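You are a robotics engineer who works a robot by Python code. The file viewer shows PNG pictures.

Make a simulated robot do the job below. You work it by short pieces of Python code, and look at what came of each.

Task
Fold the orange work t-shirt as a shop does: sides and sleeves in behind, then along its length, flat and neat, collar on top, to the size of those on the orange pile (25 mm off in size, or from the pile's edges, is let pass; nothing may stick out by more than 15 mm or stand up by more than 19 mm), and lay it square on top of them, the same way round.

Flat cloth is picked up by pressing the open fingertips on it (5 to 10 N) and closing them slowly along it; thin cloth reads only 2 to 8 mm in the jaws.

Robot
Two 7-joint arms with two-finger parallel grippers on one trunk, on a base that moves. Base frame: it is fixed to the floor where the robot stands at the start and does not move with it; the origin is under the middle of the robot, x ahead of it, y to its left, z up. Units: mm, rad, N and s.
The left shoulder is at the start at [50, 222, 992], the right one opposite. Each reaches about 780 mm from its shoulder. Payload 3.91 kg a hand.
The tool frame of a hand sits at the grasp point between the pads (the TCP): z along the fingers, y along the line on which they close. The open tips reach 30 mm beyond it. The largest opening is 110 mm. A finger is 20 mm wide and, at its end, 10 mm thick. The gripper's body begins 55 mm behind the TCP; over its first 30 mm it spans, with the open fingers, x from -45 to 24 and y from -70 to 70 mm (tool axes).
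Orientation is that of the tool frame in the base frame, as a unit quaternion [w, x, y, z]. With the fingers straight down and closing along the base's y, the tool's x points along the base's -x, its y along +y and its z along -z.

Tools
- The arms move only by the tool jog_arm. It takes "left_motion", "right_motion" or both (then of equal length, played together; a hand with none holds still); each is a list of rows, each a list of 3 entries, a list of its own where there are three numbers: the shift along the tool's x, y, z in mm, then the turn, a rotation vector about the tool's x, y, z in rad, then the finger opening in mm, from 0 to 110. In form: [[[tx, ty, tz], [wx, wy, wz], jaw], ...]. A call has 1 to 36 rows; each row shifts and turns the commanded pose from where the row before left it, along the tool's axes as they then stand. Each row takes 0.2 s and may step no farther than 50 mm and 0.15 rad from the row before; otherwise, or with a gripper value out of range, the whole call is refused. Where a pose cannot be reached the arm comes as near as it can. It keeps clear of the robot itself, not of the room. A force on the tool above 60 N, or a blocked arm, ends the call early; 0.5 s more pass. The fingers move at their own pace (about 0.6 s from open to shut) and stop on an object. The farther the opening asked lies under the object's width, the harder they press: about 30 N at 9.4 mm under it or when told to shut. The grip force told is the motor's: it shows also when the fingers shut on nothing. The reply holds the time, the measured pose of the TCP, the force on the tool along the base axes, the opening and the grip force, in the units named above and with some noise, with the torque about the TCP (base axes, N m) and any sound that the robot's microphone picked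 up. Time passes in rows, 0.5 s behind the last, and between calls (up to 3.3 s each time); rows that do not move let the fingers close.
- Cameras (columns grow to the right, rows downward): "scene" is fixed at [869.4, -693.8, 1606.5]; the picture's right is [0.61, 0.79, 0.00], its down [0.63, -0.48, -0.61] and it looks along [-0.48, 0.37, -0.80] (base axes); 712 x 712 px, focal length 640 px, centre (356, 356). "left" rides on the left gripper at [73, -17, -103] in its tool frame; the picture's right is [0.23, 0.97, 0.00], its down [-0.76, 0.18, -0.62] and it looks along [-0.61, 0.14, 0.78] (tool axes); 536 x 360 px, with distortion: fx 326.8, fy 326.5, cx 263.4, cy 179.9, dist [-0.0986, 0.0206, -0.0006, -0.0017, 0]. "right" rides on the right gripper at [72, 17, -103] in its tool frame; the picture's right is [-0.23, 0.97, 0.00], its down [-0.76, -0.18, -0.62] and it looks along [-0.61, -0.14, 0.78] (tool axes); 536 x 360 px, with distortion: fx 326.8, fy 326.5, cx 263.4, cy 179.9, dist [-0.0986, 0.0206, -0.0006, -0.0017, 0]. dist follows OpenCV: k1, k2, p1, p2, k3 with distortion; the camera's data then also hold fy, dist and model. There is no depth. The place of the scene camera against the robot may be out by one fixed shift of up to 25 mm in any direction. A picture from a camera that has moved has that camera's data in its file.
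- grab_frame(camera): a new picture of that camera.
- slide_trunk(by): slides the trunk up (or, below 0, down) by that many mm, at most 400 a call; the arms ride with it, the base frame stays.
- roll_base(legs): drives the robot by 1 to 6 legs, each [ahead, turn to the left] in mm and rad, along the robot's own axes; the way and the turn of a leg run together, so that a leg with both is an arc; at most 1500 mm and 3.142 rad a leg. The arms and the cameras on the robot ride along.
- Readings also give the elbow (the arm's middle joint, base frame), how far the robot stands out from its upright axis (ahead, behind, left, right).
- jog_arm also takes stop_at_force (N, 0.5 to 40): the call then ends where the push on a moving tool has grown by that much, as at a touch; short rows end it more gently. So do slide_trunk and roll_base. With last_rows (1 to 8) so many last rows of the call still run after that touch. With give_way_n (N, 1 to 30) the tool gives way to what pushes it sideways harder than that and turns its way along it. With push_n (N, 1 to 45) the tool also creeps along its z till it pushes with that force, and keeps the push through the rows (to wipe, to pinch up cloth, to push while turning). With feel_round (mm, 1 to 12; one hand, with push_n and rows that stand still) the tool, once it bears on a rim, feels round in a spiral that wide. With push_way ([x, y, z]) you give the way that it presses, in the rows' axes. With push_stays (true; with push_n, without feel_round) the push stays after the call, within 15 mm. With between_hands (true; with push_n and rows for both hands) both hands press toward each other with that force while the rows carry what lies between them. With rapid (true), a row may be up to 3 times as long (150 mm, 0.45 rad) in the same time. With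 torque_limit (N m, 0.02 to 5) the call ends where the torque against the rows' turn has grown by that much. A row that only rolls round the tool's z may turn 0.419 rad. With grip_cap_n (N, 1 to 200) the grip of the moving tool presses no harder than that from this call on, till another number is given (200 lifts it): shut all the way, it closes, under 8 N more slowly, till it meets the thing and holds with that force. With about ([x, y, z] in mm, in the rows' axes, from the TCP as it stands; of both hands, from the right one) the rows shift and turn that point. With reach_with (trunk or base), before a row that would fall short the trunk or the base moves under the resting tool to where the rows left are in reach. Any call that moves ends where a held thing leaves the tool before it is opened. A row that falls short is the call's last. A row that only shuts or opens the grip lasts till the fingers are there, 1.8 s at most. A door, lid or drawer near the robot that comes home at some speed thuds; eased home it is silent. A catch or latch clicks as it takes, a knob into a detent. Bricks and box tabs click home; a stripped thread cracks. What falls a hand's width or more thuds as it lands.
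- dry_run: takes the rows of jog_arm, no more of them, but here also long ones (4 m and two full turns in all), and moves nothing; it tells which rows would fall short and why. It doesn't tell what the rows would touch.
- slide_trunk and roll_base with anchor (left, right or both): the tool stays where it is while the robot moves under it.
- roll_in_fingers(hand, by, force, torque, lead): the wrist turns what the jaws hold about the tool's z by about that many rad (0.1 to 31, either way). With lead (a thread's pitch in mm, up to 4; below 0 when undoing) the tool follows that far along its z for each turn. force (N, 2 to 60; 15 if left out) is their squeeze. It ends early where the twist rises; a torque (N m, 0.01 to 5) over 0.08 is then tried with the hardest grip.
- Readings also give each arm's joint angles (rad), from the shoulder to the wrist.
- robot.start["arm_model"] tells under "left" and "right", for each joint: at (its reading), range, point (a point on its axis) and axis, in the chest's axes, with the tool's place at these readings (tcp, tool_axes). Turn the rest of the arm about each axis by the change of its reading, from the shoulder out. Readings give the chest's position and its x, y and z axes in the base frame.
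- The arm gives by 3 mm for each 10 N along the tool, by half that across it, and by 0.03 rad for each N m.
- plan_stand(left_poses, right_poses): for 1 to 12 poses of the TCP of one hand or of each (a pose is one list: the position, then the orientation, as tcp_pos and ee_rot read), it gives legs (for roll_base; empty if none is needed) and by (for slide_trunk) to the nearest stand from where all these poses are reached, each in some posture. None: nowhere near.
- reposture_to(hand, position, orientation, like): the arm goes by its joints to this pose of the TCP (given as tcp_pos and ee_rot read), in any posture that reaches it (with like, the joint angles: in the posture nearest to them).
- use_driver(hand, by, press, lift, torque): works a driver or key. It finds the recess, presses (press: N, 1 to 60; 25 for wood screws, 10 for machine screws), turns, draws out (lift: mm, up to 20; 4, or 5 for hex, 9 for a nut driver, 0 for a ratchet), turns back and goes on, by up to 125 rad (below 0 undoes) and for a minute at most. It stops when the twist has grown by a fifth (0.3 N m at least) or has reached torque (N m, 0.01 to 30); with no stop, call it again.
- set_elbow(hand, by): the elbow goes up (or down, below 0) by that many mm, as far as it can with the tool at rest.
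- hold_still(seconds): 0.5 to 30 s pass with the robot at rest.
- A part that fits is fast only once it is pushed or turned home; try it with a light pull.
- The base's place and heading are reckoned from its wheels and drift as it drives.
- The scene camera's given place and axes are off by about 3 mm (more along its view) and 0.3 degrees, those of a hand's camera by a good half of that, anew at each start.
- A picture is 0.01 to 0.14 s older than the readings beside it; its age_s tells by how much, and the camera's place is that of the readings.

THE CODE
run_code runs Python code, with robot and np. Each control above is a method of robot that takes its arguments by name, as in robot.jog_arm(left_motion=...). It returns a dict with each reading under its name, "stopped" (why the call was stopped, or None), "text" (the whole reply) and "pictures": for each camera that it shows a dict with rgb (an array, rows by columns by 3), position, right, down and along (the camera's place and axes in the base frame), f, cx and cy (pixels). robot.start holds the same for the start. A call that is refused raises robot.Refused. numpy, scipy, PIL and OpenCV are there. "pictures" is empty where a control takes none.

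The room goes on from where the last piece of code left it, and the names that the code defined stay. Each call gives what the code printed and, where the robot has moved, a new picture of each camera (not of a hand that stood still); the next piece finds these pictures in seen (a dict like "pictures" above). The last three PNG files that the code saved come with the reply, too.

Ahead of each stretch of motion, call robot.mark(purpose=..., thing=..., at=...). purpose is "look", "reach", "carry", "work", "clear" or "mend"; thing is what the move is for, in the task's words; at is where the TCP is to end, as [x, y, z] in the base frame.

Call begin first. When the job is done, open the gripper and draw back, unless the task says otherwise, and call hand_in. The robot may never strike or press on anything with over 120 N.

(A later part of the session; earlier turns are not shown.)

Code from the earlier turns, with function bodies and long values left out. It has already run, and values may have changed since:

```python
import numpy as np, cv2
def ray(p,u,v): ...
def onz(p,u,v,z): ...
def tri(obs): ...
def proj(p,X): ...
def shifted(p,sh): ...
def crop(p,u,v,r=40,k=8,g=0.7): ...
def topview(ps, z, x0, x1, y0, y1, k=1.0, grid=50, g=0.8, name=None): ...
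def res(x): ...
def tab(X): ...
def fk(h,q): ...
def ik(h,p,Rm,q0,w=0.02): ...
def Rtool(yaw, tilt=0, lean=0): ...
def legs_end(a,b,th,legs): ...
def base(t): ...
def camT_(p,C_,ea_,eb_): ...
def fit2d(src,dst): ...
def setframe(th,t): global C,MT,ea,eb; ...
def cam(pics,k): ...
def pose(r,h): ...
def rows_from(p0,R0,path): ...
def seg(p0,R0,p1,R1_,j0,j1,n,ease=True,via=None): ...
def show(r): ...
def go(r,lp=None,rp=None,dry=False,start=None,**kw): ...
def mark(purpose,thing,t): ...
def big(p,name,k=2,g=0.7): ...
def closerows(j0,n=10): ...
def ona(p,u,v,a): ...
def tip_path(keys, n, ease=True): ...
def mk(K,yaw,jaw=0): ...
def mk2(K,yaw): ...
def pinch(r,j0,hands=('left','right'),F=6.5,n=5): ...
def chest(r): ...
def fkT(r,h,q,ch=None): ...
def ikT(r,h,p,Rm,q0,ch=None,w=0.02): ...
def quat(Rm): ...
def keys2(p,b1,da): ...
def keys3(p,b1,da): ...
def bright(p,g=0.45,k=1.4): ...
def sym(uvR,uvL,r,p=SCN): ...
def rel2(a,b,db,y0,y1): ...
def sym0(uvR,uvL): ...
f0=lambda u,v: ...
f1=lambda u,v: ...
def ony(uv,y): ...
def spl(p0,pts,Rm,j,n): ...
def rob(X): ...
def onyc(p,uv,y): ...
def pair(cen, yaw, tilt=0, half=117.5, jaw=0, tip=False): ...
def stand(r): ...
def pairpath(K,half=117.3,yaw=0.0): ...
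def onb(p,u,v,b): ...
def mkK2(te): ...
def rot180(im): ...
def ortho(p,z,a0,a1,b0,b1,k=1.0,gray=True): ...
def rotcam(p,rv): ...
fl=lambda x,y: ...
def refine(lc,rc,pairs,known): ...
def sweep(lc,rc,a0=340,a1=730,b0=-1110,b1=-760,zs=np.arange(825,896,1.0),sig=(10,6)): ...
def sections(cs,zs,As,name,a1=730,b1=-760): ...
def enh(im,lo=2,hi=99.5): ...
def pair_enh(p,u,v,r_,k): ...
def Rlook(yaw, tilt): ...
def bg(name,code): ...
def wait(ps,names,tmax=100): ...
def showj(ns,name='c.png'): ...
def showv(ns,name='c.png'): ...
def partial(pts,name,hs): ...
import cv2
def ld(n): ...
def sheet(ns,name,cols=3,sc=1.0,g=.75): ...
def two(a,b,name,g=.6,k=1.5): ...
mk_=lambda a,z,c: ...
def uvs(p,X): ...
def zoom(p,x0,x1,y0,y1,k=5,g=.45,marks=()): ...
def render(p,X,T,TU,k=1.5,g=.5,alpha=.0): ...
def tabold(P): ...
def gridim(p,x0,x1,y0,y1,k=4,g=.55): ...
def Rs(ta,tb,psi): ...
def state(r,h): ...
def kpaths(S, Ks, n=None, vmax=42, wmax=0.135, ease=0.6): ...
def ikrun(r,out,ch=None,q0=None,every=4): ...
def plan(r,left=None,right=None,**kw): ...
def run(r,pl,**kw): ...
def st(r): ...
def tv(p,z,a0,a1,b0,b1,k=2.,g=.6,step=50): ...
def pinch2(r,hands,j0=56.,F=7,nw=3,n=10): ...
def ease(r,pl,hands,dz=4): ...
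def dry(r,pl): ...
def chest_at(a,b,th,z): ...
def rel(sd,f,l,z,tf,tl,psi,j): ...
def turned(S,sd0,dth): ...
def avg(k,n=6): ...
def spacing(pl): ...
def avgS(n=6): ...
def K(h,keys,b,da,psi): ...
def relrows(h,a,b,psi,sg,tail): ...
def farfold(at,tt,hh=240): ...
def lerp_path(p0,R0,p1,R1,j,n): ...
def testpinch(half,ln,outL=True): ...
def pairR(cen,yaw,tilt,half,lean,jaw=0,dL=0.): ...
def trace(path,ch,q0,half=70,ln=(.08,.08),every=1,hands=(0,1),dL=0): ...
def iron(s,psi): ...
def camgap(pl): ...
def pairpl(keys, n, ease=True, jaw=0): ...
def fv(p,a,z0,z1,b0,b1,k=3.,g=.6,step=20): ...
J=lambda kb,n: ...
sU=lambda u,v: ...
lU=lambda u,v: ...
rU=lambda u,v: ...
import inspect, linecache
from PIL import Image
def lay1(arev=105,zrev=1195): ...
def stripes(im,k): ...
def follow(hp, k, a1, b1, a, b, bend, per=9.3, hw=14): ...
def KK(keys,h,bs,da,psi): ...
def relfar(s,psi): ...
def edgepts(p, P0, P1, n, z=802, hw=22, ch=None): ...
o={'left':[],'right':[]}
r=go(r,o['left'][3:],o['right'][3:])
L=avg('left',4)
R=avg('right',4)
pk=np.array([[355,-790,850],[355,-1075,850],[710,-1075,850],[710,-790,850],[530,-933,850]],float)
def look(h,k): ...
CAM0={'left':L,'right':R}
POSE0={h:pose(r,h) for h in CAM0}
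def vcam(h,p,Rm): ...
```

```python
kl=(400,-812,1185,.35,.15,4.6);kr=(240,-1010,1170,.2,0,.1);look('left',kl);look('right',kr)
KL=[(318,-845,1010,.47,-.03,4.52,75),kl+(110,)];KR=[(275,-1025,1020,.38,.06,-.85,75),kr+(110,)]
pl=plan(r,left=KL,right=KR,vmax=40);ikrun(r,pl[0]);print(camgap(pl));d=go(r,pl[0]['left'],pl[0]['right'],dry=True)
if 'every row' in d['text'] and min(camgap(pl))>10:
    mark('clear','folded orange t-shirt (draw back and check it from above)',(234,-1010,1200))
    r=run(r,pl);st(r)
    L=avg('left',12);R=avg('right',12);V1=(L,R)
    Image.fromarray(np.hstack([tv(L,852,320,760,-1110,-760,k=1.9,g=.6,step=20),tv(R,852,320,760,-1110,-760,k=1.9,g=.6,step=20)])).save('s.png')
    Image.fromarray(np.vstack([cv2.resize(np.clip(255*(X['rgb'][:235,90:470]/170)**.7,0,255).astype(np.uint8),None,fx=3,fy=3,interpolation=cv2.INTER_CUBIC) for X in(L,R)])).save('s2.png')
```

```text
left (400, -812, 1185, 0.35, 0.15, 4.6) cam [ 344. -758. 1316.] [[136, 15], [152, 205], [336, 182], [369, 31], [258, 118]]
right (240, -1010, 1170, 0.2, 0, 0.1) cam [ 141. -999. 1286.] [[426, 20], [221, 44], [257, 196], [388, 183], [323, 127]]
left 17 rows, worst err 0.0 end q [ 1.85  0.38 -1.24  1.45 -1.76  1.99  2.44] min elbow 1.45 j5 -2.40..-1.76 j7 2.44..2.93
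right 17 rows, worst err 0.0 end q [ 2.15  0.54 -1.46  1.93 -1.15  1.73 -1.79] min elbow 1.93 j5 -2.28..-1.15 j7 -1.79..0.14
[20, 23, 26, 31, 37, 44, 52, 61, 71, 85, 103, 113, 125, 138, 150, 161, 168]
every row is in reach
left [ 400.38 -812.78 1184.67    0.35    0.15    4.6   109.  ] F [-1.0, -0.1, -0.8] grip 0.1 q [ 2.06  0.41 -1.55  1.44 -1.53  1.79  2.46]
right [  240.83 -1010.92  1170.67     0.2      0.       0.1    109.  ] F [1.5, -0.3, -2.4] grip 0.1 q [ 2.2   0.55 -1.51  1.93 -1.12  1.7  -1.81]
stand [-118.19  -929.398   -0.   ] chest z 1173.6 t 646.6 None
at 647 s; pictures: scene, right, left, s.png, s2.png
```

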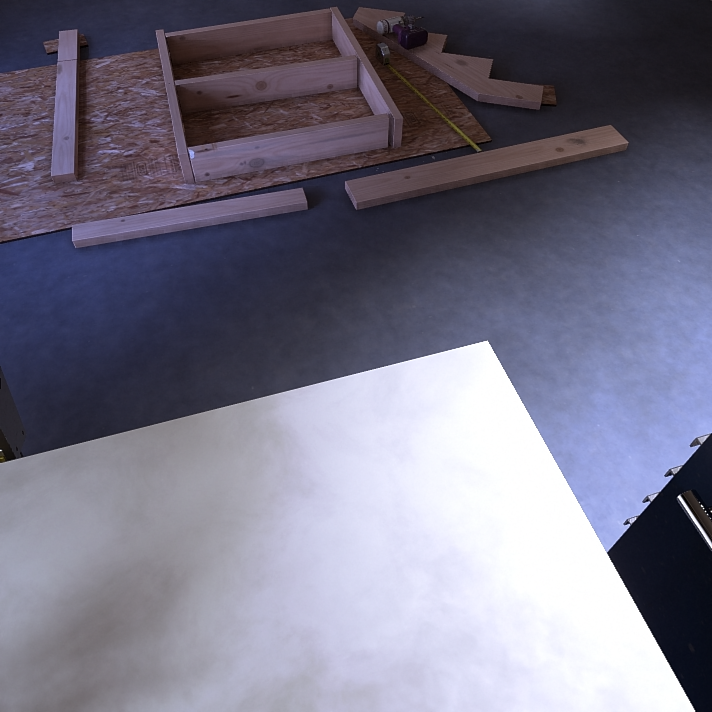

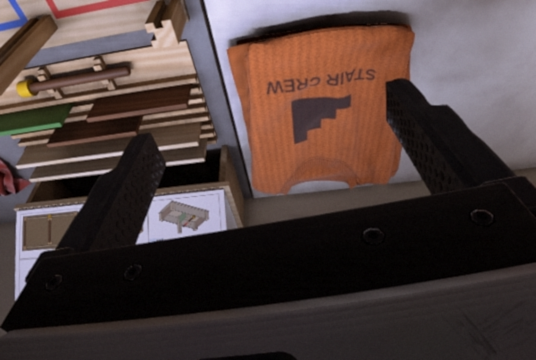

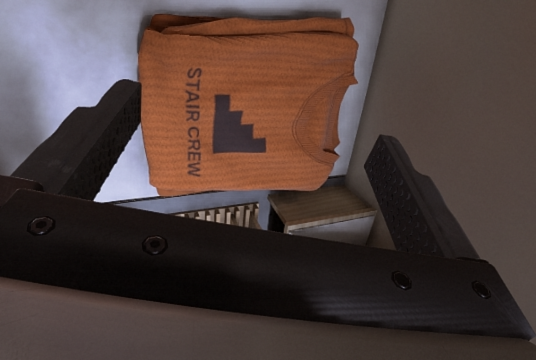

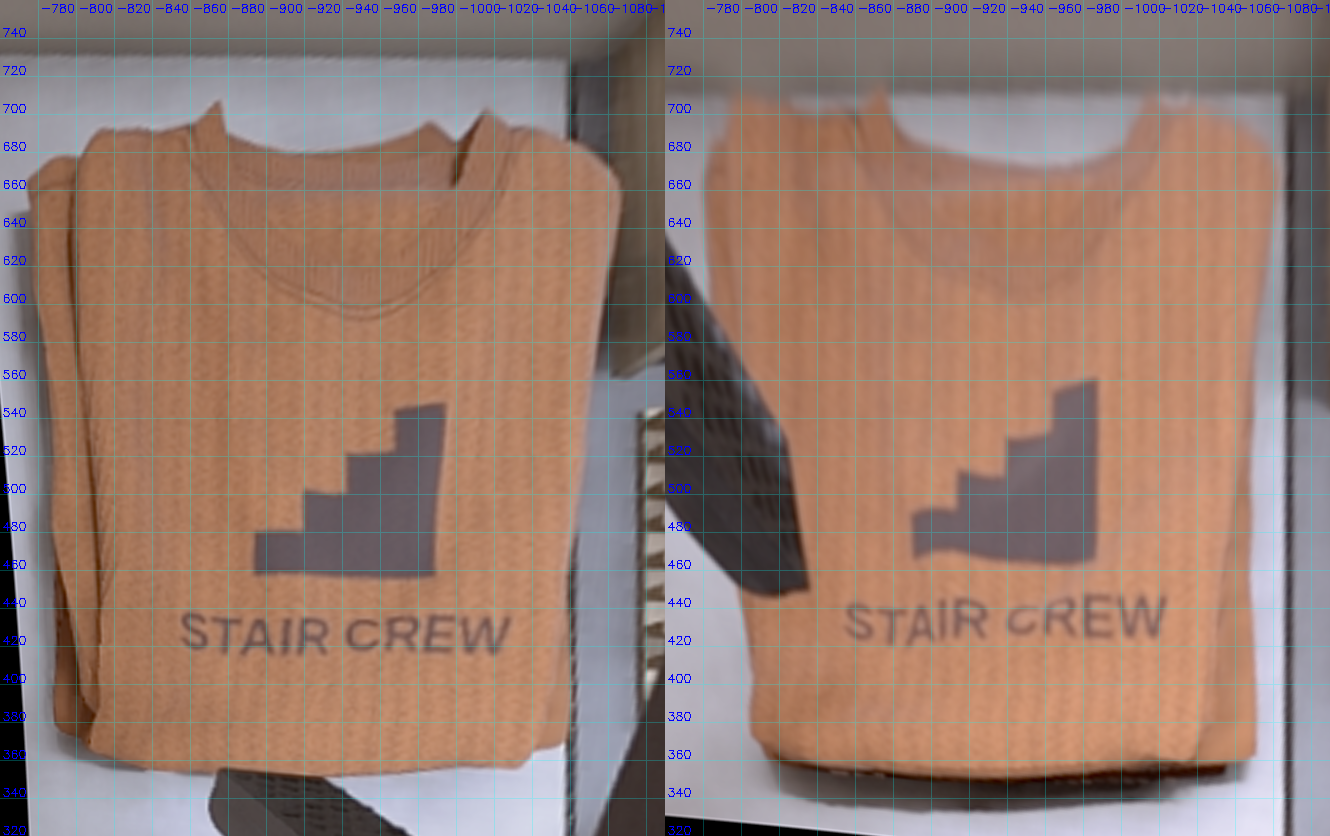

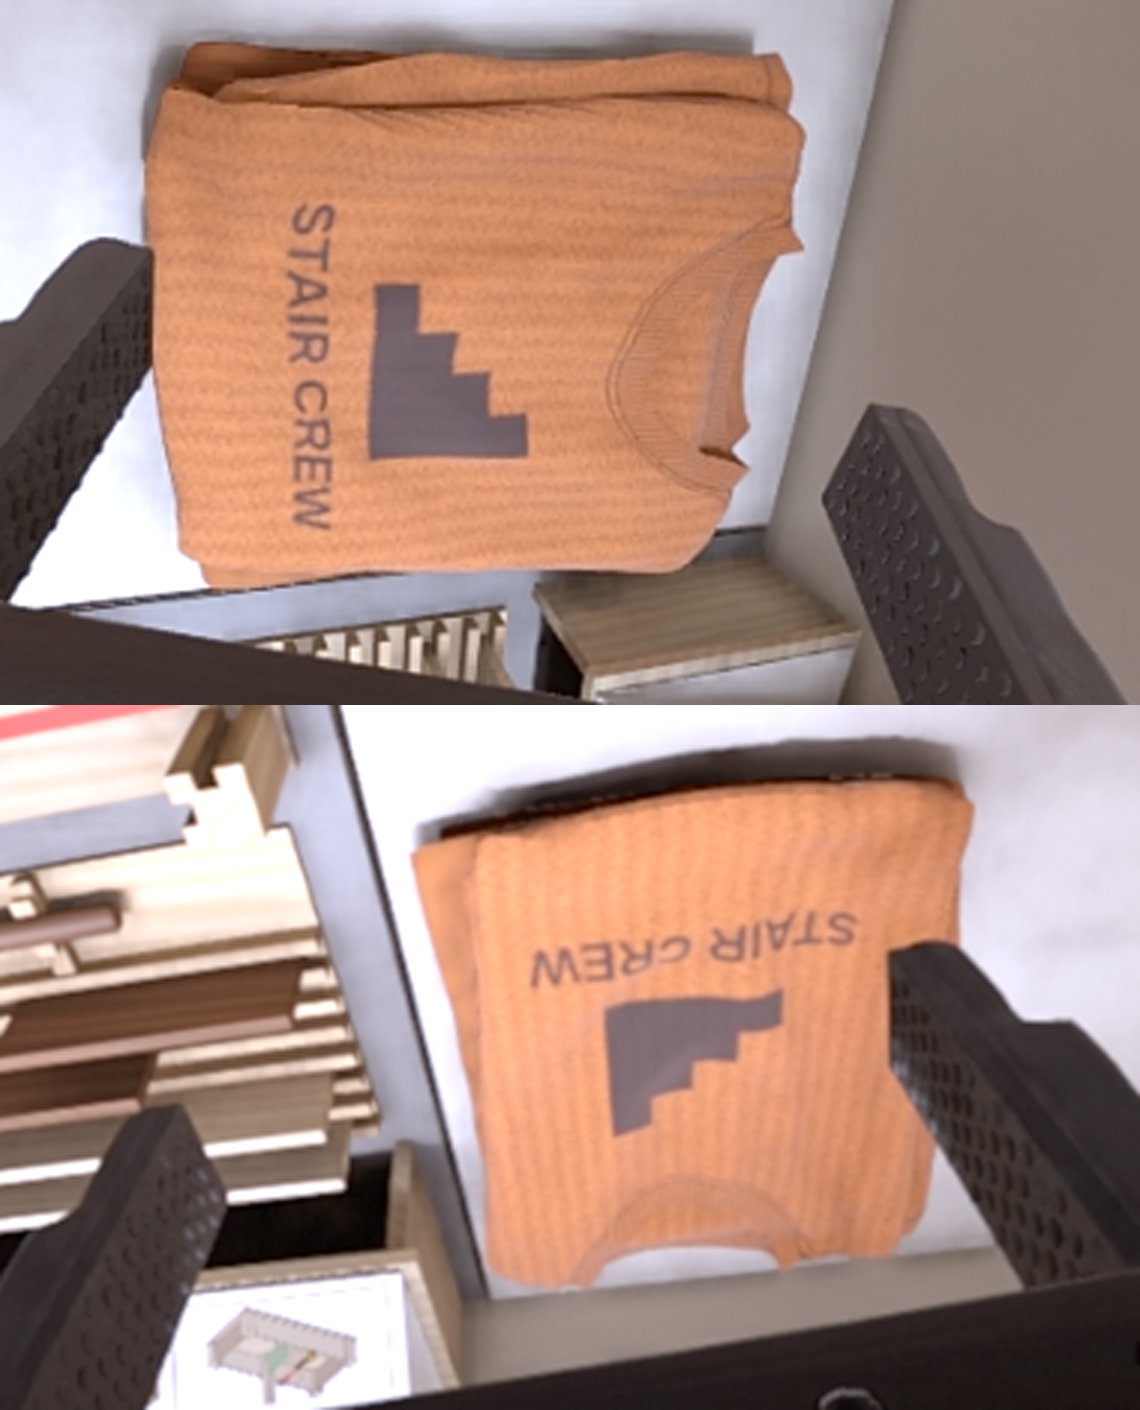

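```python
L,R=V1
fl=lambda x,y:(90+(x+.5)/3-.5,(y+.5)/3-.5);fr=lambda x,y:(90+(x+.5)/3-.5,(y-705+.5)/3-.5)
F=dict(logoTR=((528,456),(614,1136)),logoTL=((527,415),(650,1123)),s3=((489,373),(692,1088)),s2=((458,334),(737,1058)),s1=((419,285),(781,1024)),logoBL=((377,284),(782,990)),logoBR=((369,459),(605,1008)),
 colL=((803,250),(792,1270)),colR=((748,468),(583,1290)),Wtop=((330,529),(530,985)),nearL=((166,89),(973,802)),pileR=((207,586),(412,850)),nearR=((183,555),(477,840)))
for n,(a,b) in F.items(): X,e=tri([(L,*fl(*a)),(R,*fr(*b))]);print(n,np.round(X,1),e)
```

```text
logoTR [ 542.3 -986.6  869.3] [1.6, 1.6]
logoTL [ 541.9 -964.8  862.6] [1.3, 1.3]
s3 [ 518.3 -939.9  862.5] [1.6, 1.6]
s2 [ 497.9 -916.   866.3] [0.6, 0.6]
s1 [ 477.9 -892.   864.8] [1.8, 1.8]
logoBL [ 458.  -892.   861.8] [1.8, 1.8]
logoBR [ 455.9 -985.   861.8] [2.1, 2.1]
colL [ 694.7 -871.4  866.8] [0.6, 0.6]
colR [  703.7 -1016.6   853.9] [3.3, 3.3]
Wtop [  434.2 -1022.4   865. ] [1.6, 1.6]
nearL [ 366.8 -807.7  858.4] [1.5, 1.5]
pileR [  370.7 -1071.6   830.2] [1.6, 1.6]
nearR [  359. -1037.   852.] [2.0, 2.0]
at 647 s; pictures: none, as the robot has not moved
```

```python
L=avg('left',8);Rr=avg('right',8)
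def sv(p,name,k=2,g=1.0):
    im=np.clip(255*(np.asarray(p['rgb'],float)/255)**g,0,255).astype(np.uint8)
    Image.fromarray(cv2.resize(im,None,fx=k,fy=k,interpolation=cv2.INTER_CUBIC)).save(name)
sv(L,'L.png',2.5);sv(Rr,'R.png',2.5)
print(L['position'],Rr['position'])
st(r)
```

```text
[ 344.12569375 -759.03180339 1315.3       ] [  143.58058607 -1001.63062817  1287.8       ]
left [ 400.38 -812.78 1184.67    0.35    0.15    4.6   109.  ] F [-1.0, -0.1, -0.8] grip 0.1 q [ 2.06  0.41 -1.55  1.44 -1.53  1.79  2.46]
right [  240.83 -1010.92  1170.67     0.2      0.       0.1    109.  ] F [1.5, -0.3, -2.4] grip 0.1 q [ 2.2   0.55 -1.51  1.93 -1.12  1.7  -1.81]
stand [-118.19  -929.398   -0.   ] chest z 1173.6 t 646.6 None
at 647 s; pictures: L.png, R.png
```

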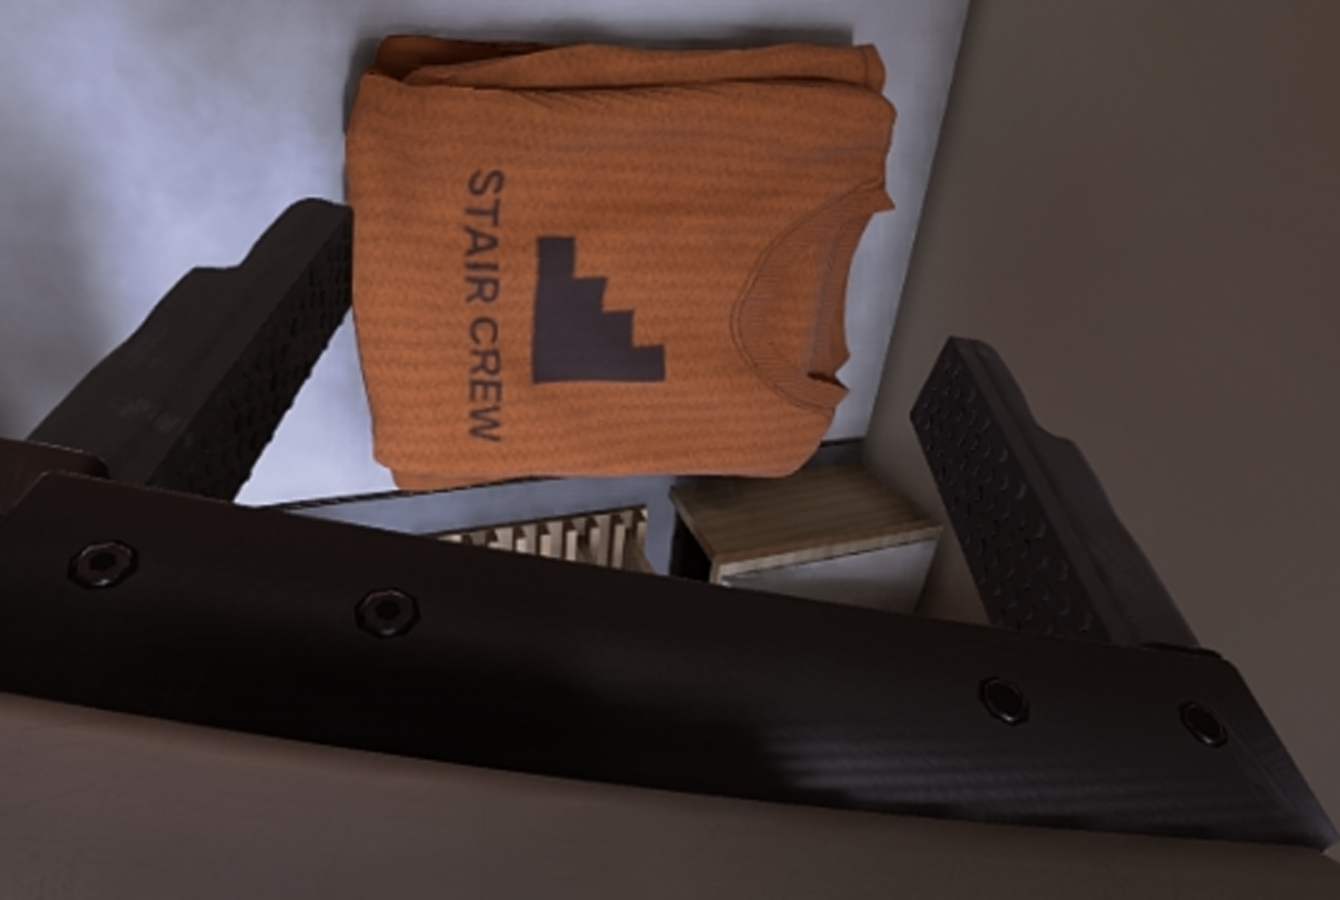

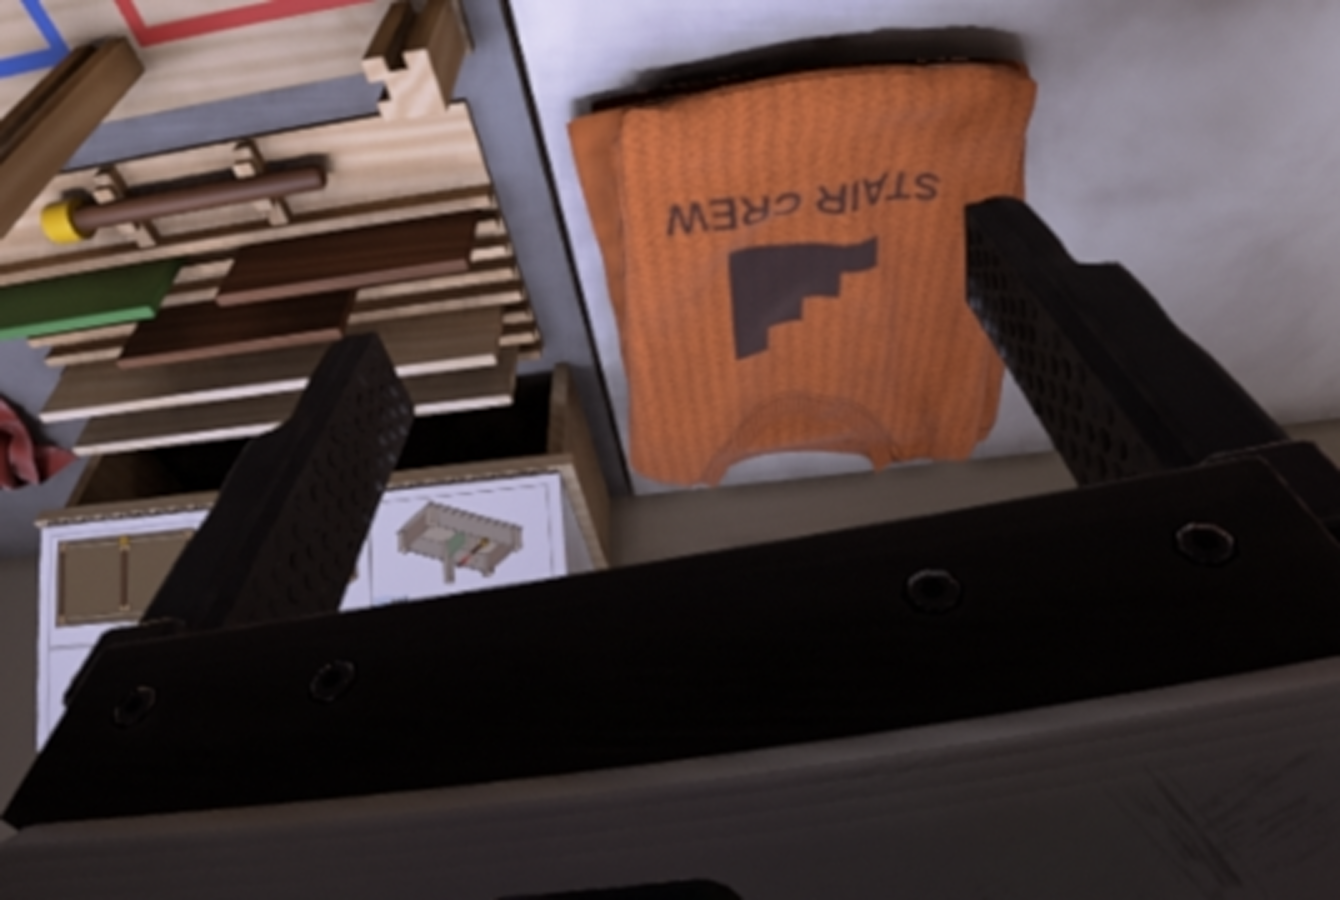

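```python
Image.fromarray(tv(L,850,330,730,-1110,-750,k=2.6,g=.7,step=20)).save('a.png')
Image.fromarray(tv(Rr,850,330,730,-1110,-750,k=2.6,g=.7,step=20)).save('b.png')
im=np.clip(255*(L['rgb']/160.)**.7,0,255).astype(np.uint8)[5:60,130:370]
Image.fromarray(cv2.resize(im,None,fx=6,fy=6,interpolation=cv2.INTER_CUBIC)).save('c.png')
```

```text
at 647 s; pictures: a.png, b.png, c.png
```

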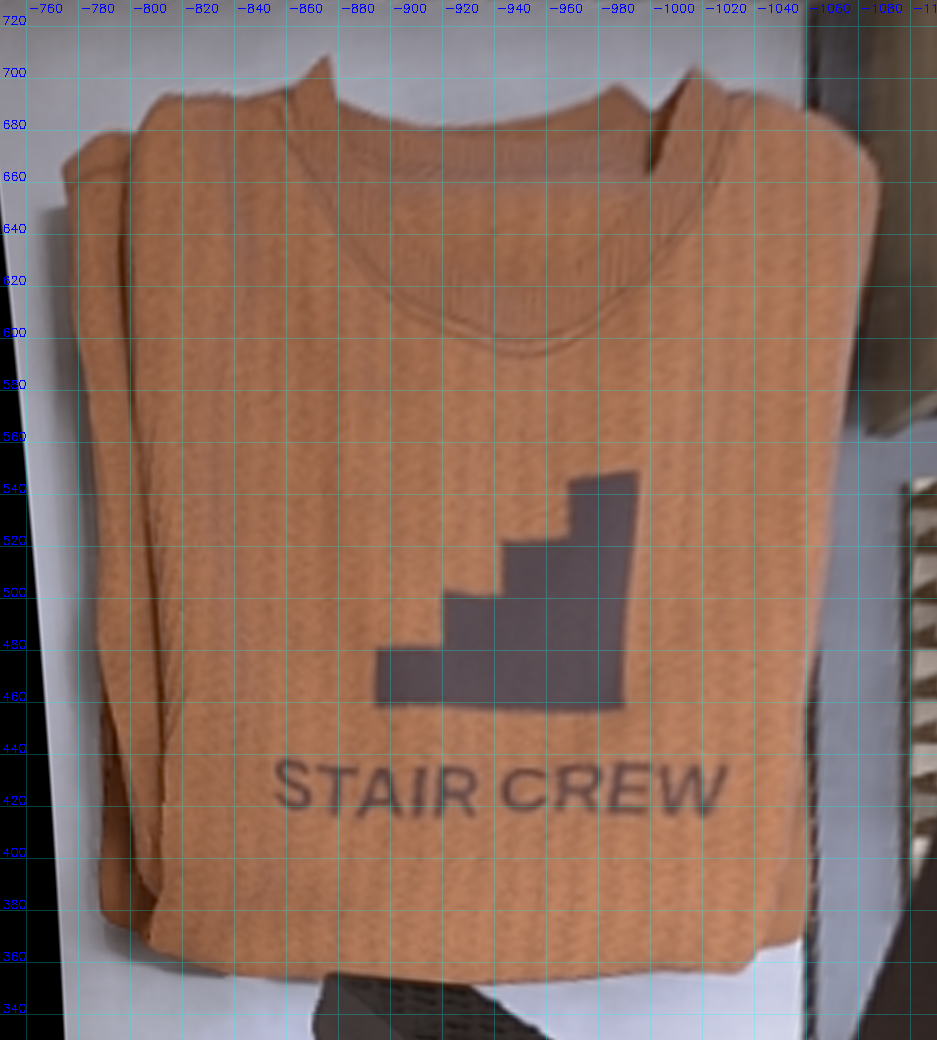

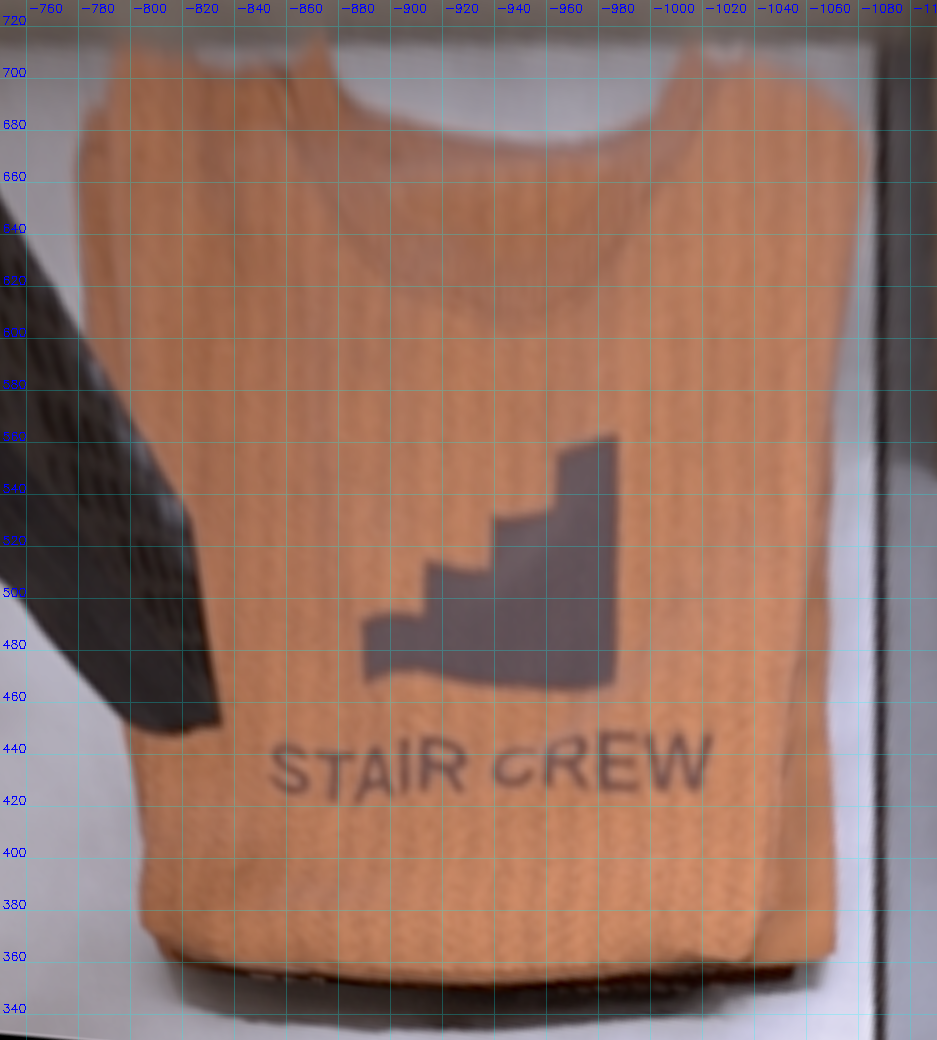

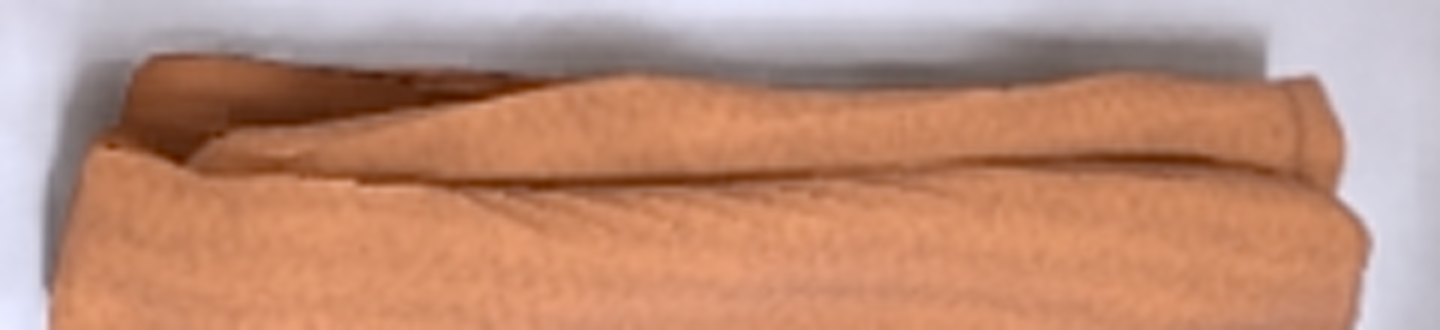

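```python
cs,zs=sweep(L,Rr,sig=(12,7))
sections(cs,zs,[420,480,530,570,600,630,650,670],'a.png')
zz=zs[cs.argmax(0)];cf=cs.max(0)
print('      ',' '.join('%5d'%b for b in range(-790,-1090,-20)))
for a_ in range(680,360,-20):
    print(a_,'  ',' '.join(('%5d'%zz[730-a_,-760-b] if cf[730-a_,-760-b]>.45 else '    .') for b in range(-790,-1090,-20)))
import os;print(os.listdir('.')[:80])
```

```text
-790  -810  -830  -850  -870  -890  -910  -930  -950  -970  -990 -1010 -1030 -1050 -1070
680        .     .     .     .     .   853   852     .   834     .     .     .   868   841   840
660        .   848     .   835   835   832     .     .   834   861     .     .   867   842   842
640      876   872   869   856   835   835     .   857   859     .     .   871   843   867   843
620      875   847   869   833   856   836     .   877     .     .     .   842   889   867   843
600      875   845   840   833   856   837     .     .     .     .   866   840   839   866     .
580        .     .   837   831   875   837   839   838     .     .   865   864   838   835   826
560        .     .   836   874   892   860   862   860   857     .   886   862   859   863   827
540        .     .     .   873   892   880   862   881   858     .   863   859   831   863   828
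520        .     .     .   831   892   861   882   861     .   865   861   880   858   863   864
500        .     .     .   852   891   862   864   866     .   861   858   880   860   863   867
480        .     .     .   853   891     .   869   868     .   860   856   834   863   862   868
460        .     .     .     .   872     .   875   872   868   866   858   885   864   861   844
440      826   830     .     .     .     .   877   877   870     .     .   885   863   863   841
420        .     .     .     .     .     .     .     .     .     .     .     .   862     .   839
400        .     .     .     .     .   834   835   856   832   876   854   856   859     .   838
380        .     .     .     .   857   855   856   875   875   876   877   877   881     .   838
['s3.png', 'sec.py', 'now.json', 's73.pk', '.link', 'z1.pk', 's_left.png', 'r.png', 'j1.log', 't.png', 'now_scene.png', 'f1_a.pk', 'o1.pk', 'hang0.pk', 'f1_b.pk', 'hang1.pk', 'z2.pk', 'L.png', 'm1.pk', 'clothsim.py', '.new', 'o_62_50.pk', 'sp_a.pk', 'u0.pk', 'sp_c.pk', 'a.png', 'sp_d.pk', 'j1.jpg', 'n0.pk', 'R.png', 'h2.pk', '.mark', 's1.pk', 'm2.pk', 'open1.pk', 'c.png', 'b0.pk', 's.png', 'h.png', 's0.pk', 'o_52_50.pk', 't1.pk', 't2.pk', 'o0.pk', 'n1.pk', 't3.png', '.shown', 's2.png', 'sp_b.pk', 'j0.log', 'f0.pk', 'j0.py', 'scen.py', 's_scene.png', 't0.pk', 'l.png', 't2.png', 'o_73_36.pk', 'now_left.png', 'j0.jpg', 'printed.txt', '__pycache__', 'pics', 'now_right.png', 'h3.pk', 't1.png', 'o_73_50.pk', 'o_52_36.pk', 's_right.png', 'j1.py', 'b.png', 'strip.pk']
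at 647 s; pictures: a.png
```

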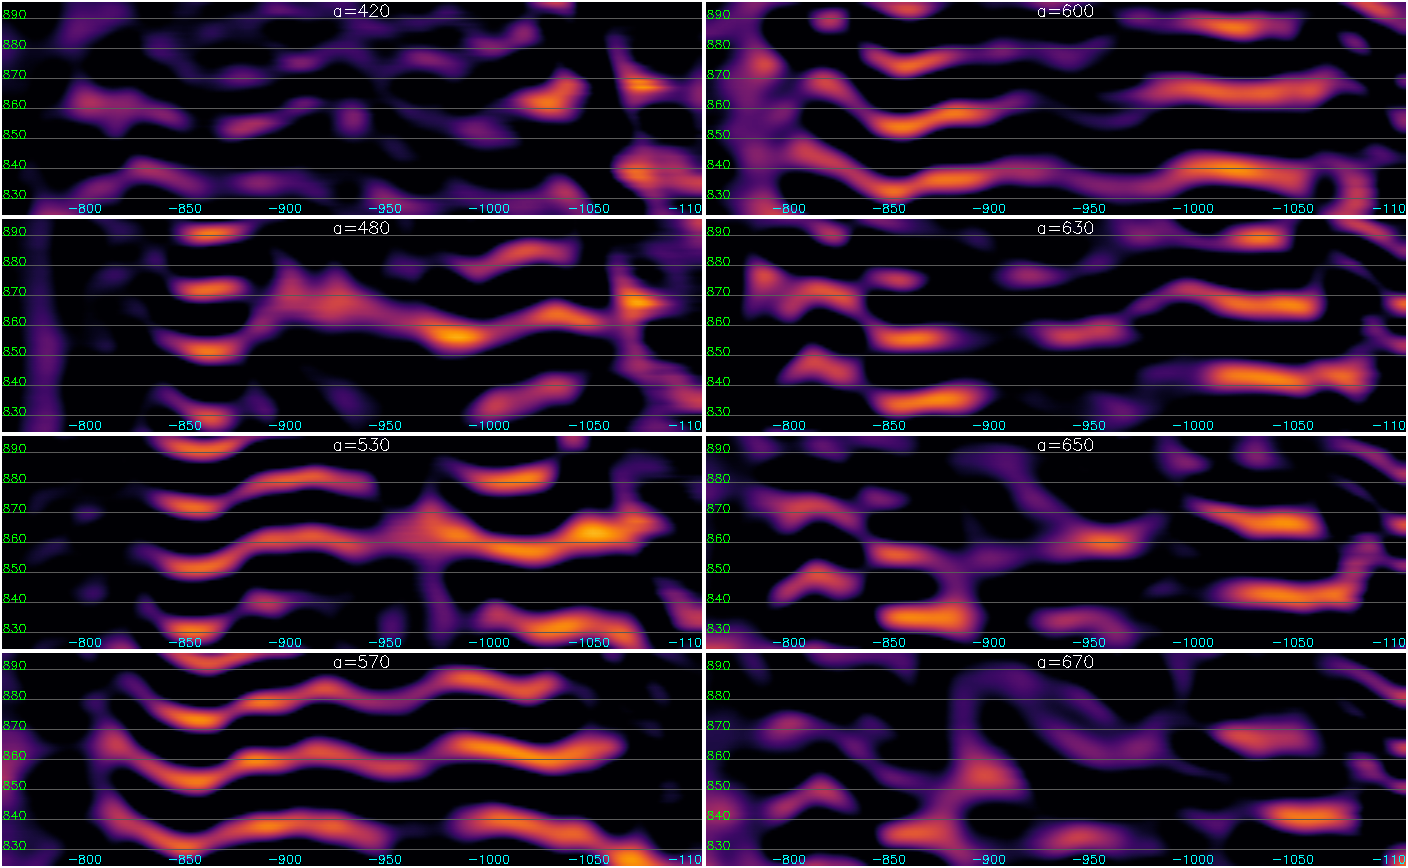

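```python
PI=np.pi
V2=(L,Rr)
pl=plan(r,left=[(520,-805,1010,.6,.05,3.7,92),(598,-808,900,.75,0,PI,80)])
ikrun(r,pl[0]);dry(r,pl)
pk=np.array([[600,-797,865],[600,-777,842],[672,-774,840],[480,-787,843],[695,-871,867],[600,-858,854]],float)
look('left',(598,-808,900,.75,0,PI,80));look('left',(606,-810,861,.75,0,PI,80))
print(robot.start['arm_model'].keys() if 'arm_model' in robot.start else None)
```

```text
left 15 rows, worst err 0.0 end q [ 1.52  0.27 -1.92  0.99 -2.11  0.75  1.1 ] min elbow 0.99 j5 -2.11..-1.56 j7 1.10..2.41
every row is in reach
left (598, -808, 900, 0.75, 0, 3.141592653589793, 80) cam [ 561. -790. 1047.] [[237, 134], [203, 135], [219, 30], [184, 331], [378, 14], [332, 157]]
left (606, -810, 861, 0.75, 0, 3.141592653589793, 80) cam [ 569. -792. 1008.] [[236, 133], [194, 134], [215, 6], [171, 376], [409, -14], [354, 161]]
dict_keys(['left', 'right'])
at 647 s; pictures: scene
```

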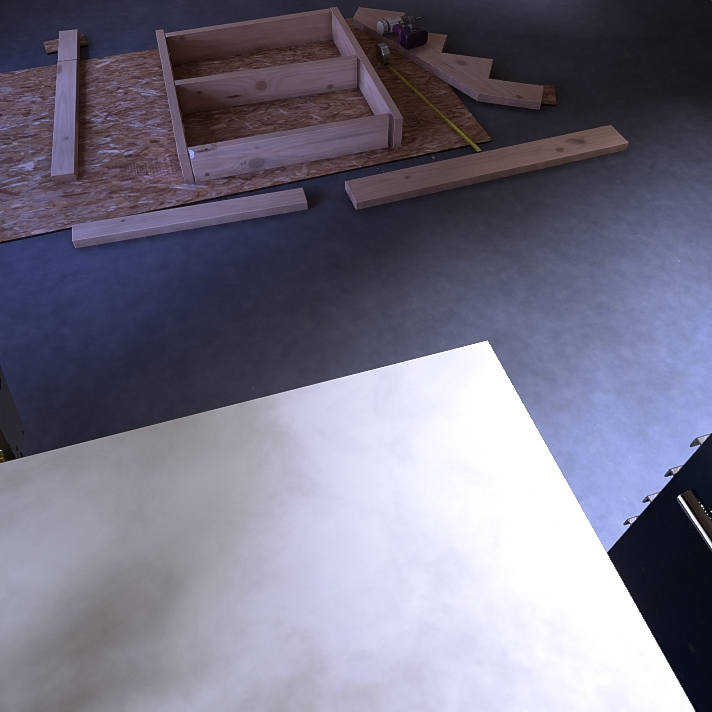

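```python
mark('reach','orange work t-shirt (left edge of the top half)',(590,-808,922))
r=run(r,pl);st(r)
L1=avg('left',8)
sv(L1,'a.png',2.5,.8)
Image.fromarray(tv(L1,855,480,720,-960,-740,k=4,g=.7,step=20)).save('b.png')
```

```text
left [ 597.19 -808.79  899.25    0.75    0.      3.14   80.9 ] F [0.5, -0.1, 1.5] grip 0.1 q [ 1.51  0.27 -1.9   0.99 -2.12  0.76  1.1 ]
right [  240.49 -1010.99  1170.79     0.2      0.       0.1    109.  ] F [1.2, -0.4, -1.8] grip 0.0 q [ 2.2   0.55 -1.51  1.93 -1.12  1.7  -1.81]
stand [-118.19  -929.398   -0.   ] chest z 1173.2 t 650.1 None
at 650 s; pictures: scene, left, a.png, b.png
```

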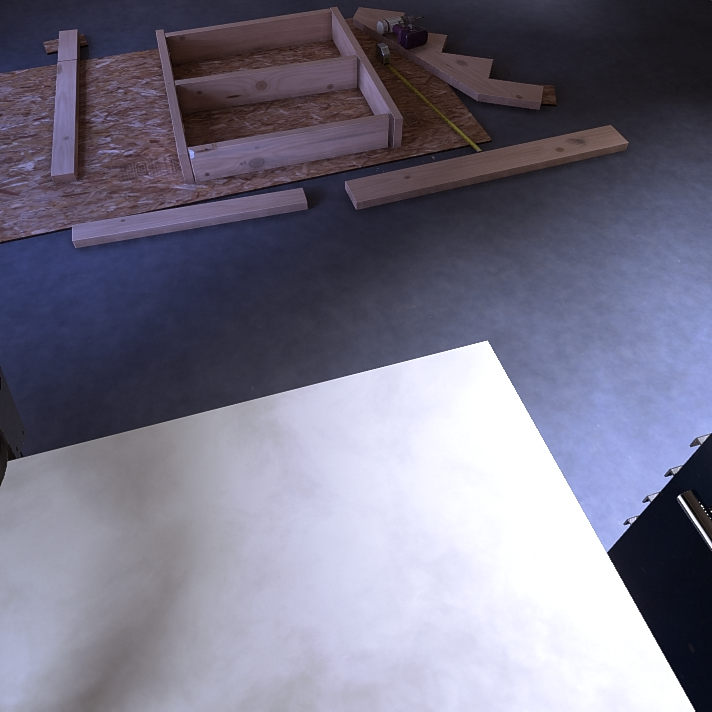

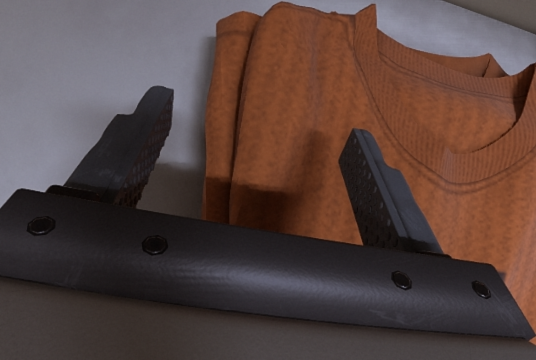

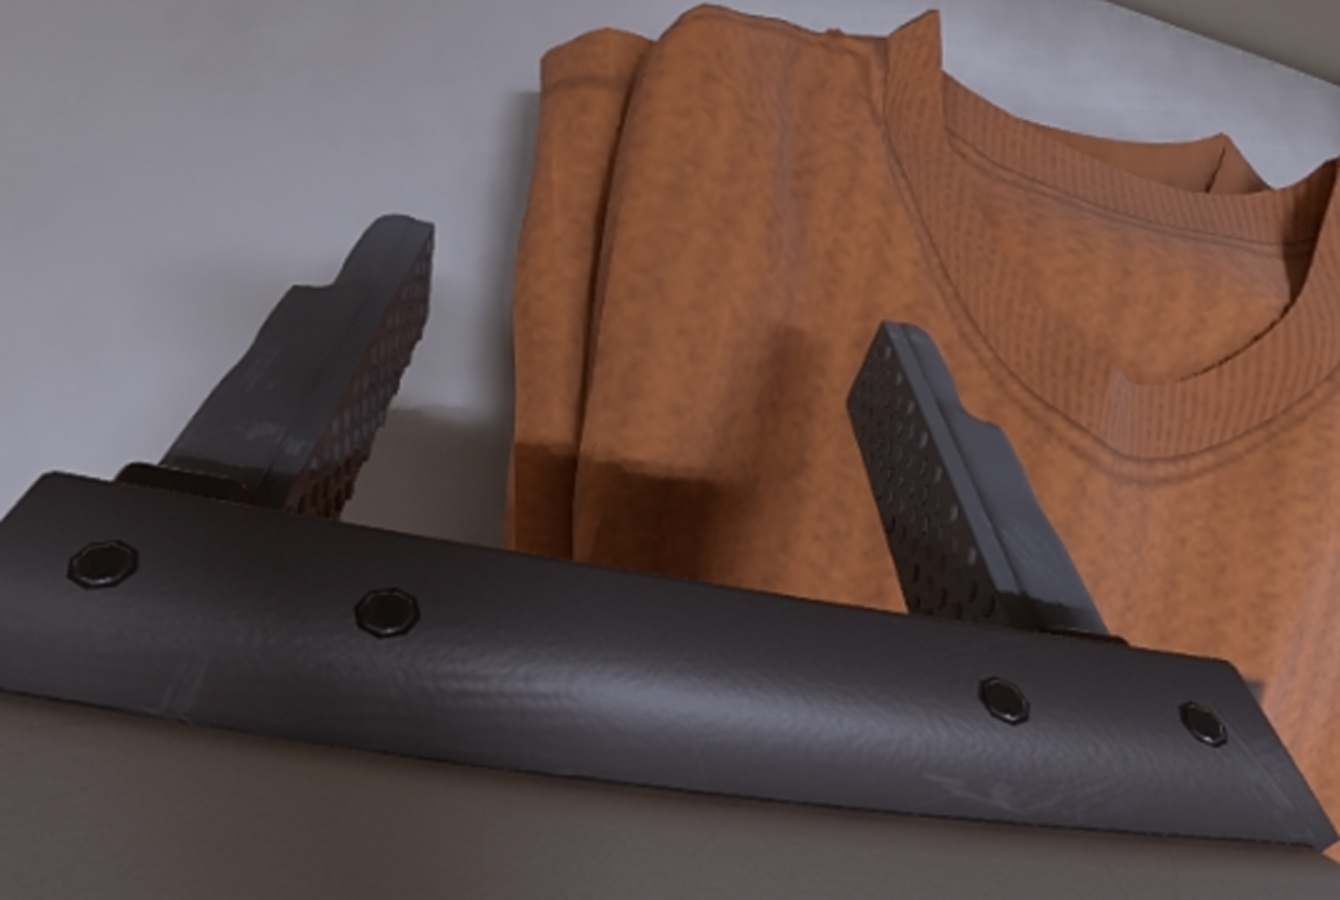

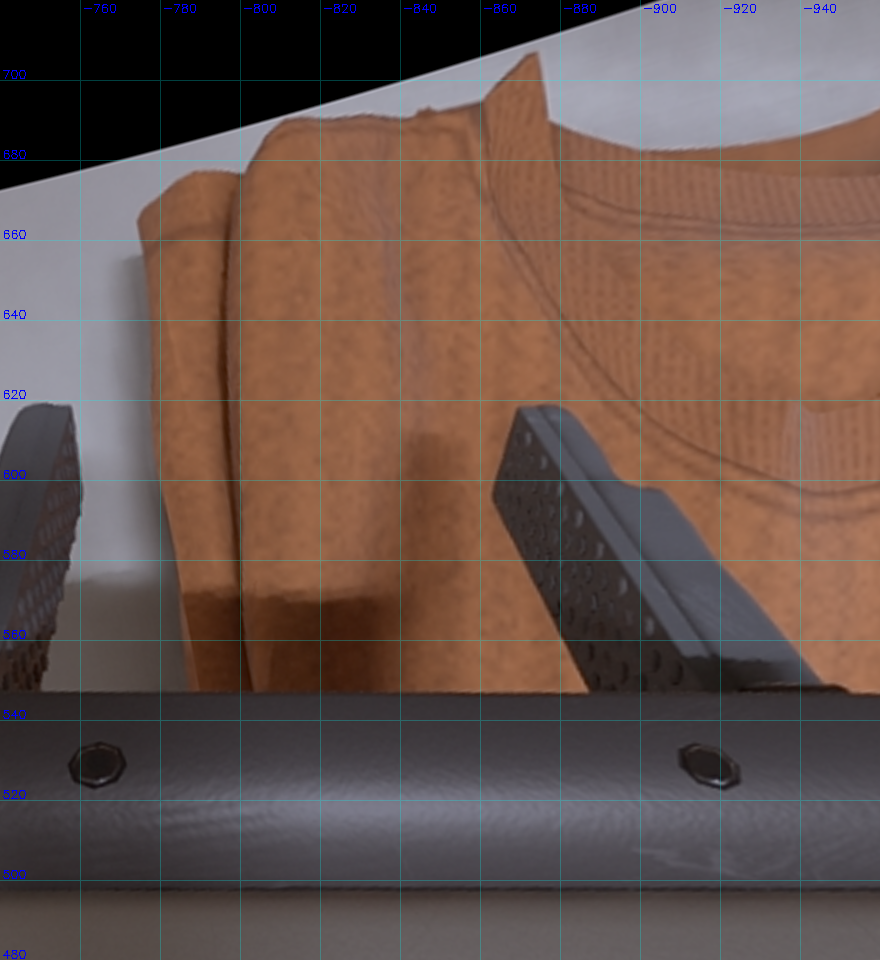

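```python
R1=avg('right',6)
mark('work','orange work t-shirt (square the top half over the hem half)',(584,-798,882))
pl=plan(r,left=[(602,-811,872,.75,0,PI,80),(604,-811,860,.75,0,PI,80)],vmax=14)
p2=kpaths({'left':np.array([604,-811,860,.75,0,PI,80.])},{'left':[(603,-797,860,.75,0,PI,80)]},vmax=3.5)
pl[0]['left']+=p2['left'];print(len(pl[0]['left']))
r=run(r,pl);st(r)
L2=avg('left',6);R2=avg('right',6)
Image.fromarray(tv(L2,855,520,700,-940,-740,k=4,g=.7,step=20)).save('a.png')
Image.fromarray(np.hstack([tv(p,860,330,730,-1110,-760,k=2,g=.7,step=20) for p in(R1,R2)])).save('b.png')
```

```text
10
left [ 603.19 -797.21  859.84    0.75   -0.      3.14   80.9 ] F [-0.3, -0.8, -0.3] grip 0.0 q [ 1.42  0.25 -1.9   0.87 -2.13  0.67  1.05]
right [  240.54 -1011.01  1170.77     0.2      0.       0.1    109.  ] F [1.3, -0.6, -1.9] grip 0.2 q [ 2.2   0.55 -1.51  1.93 -1.12  1.7  -1.81]
stand [-118.19  -929.398   -0.   ] chest z 1173.2 t 652.3 None
at 652 s; pictures: scene, left, a.png, b.png
```

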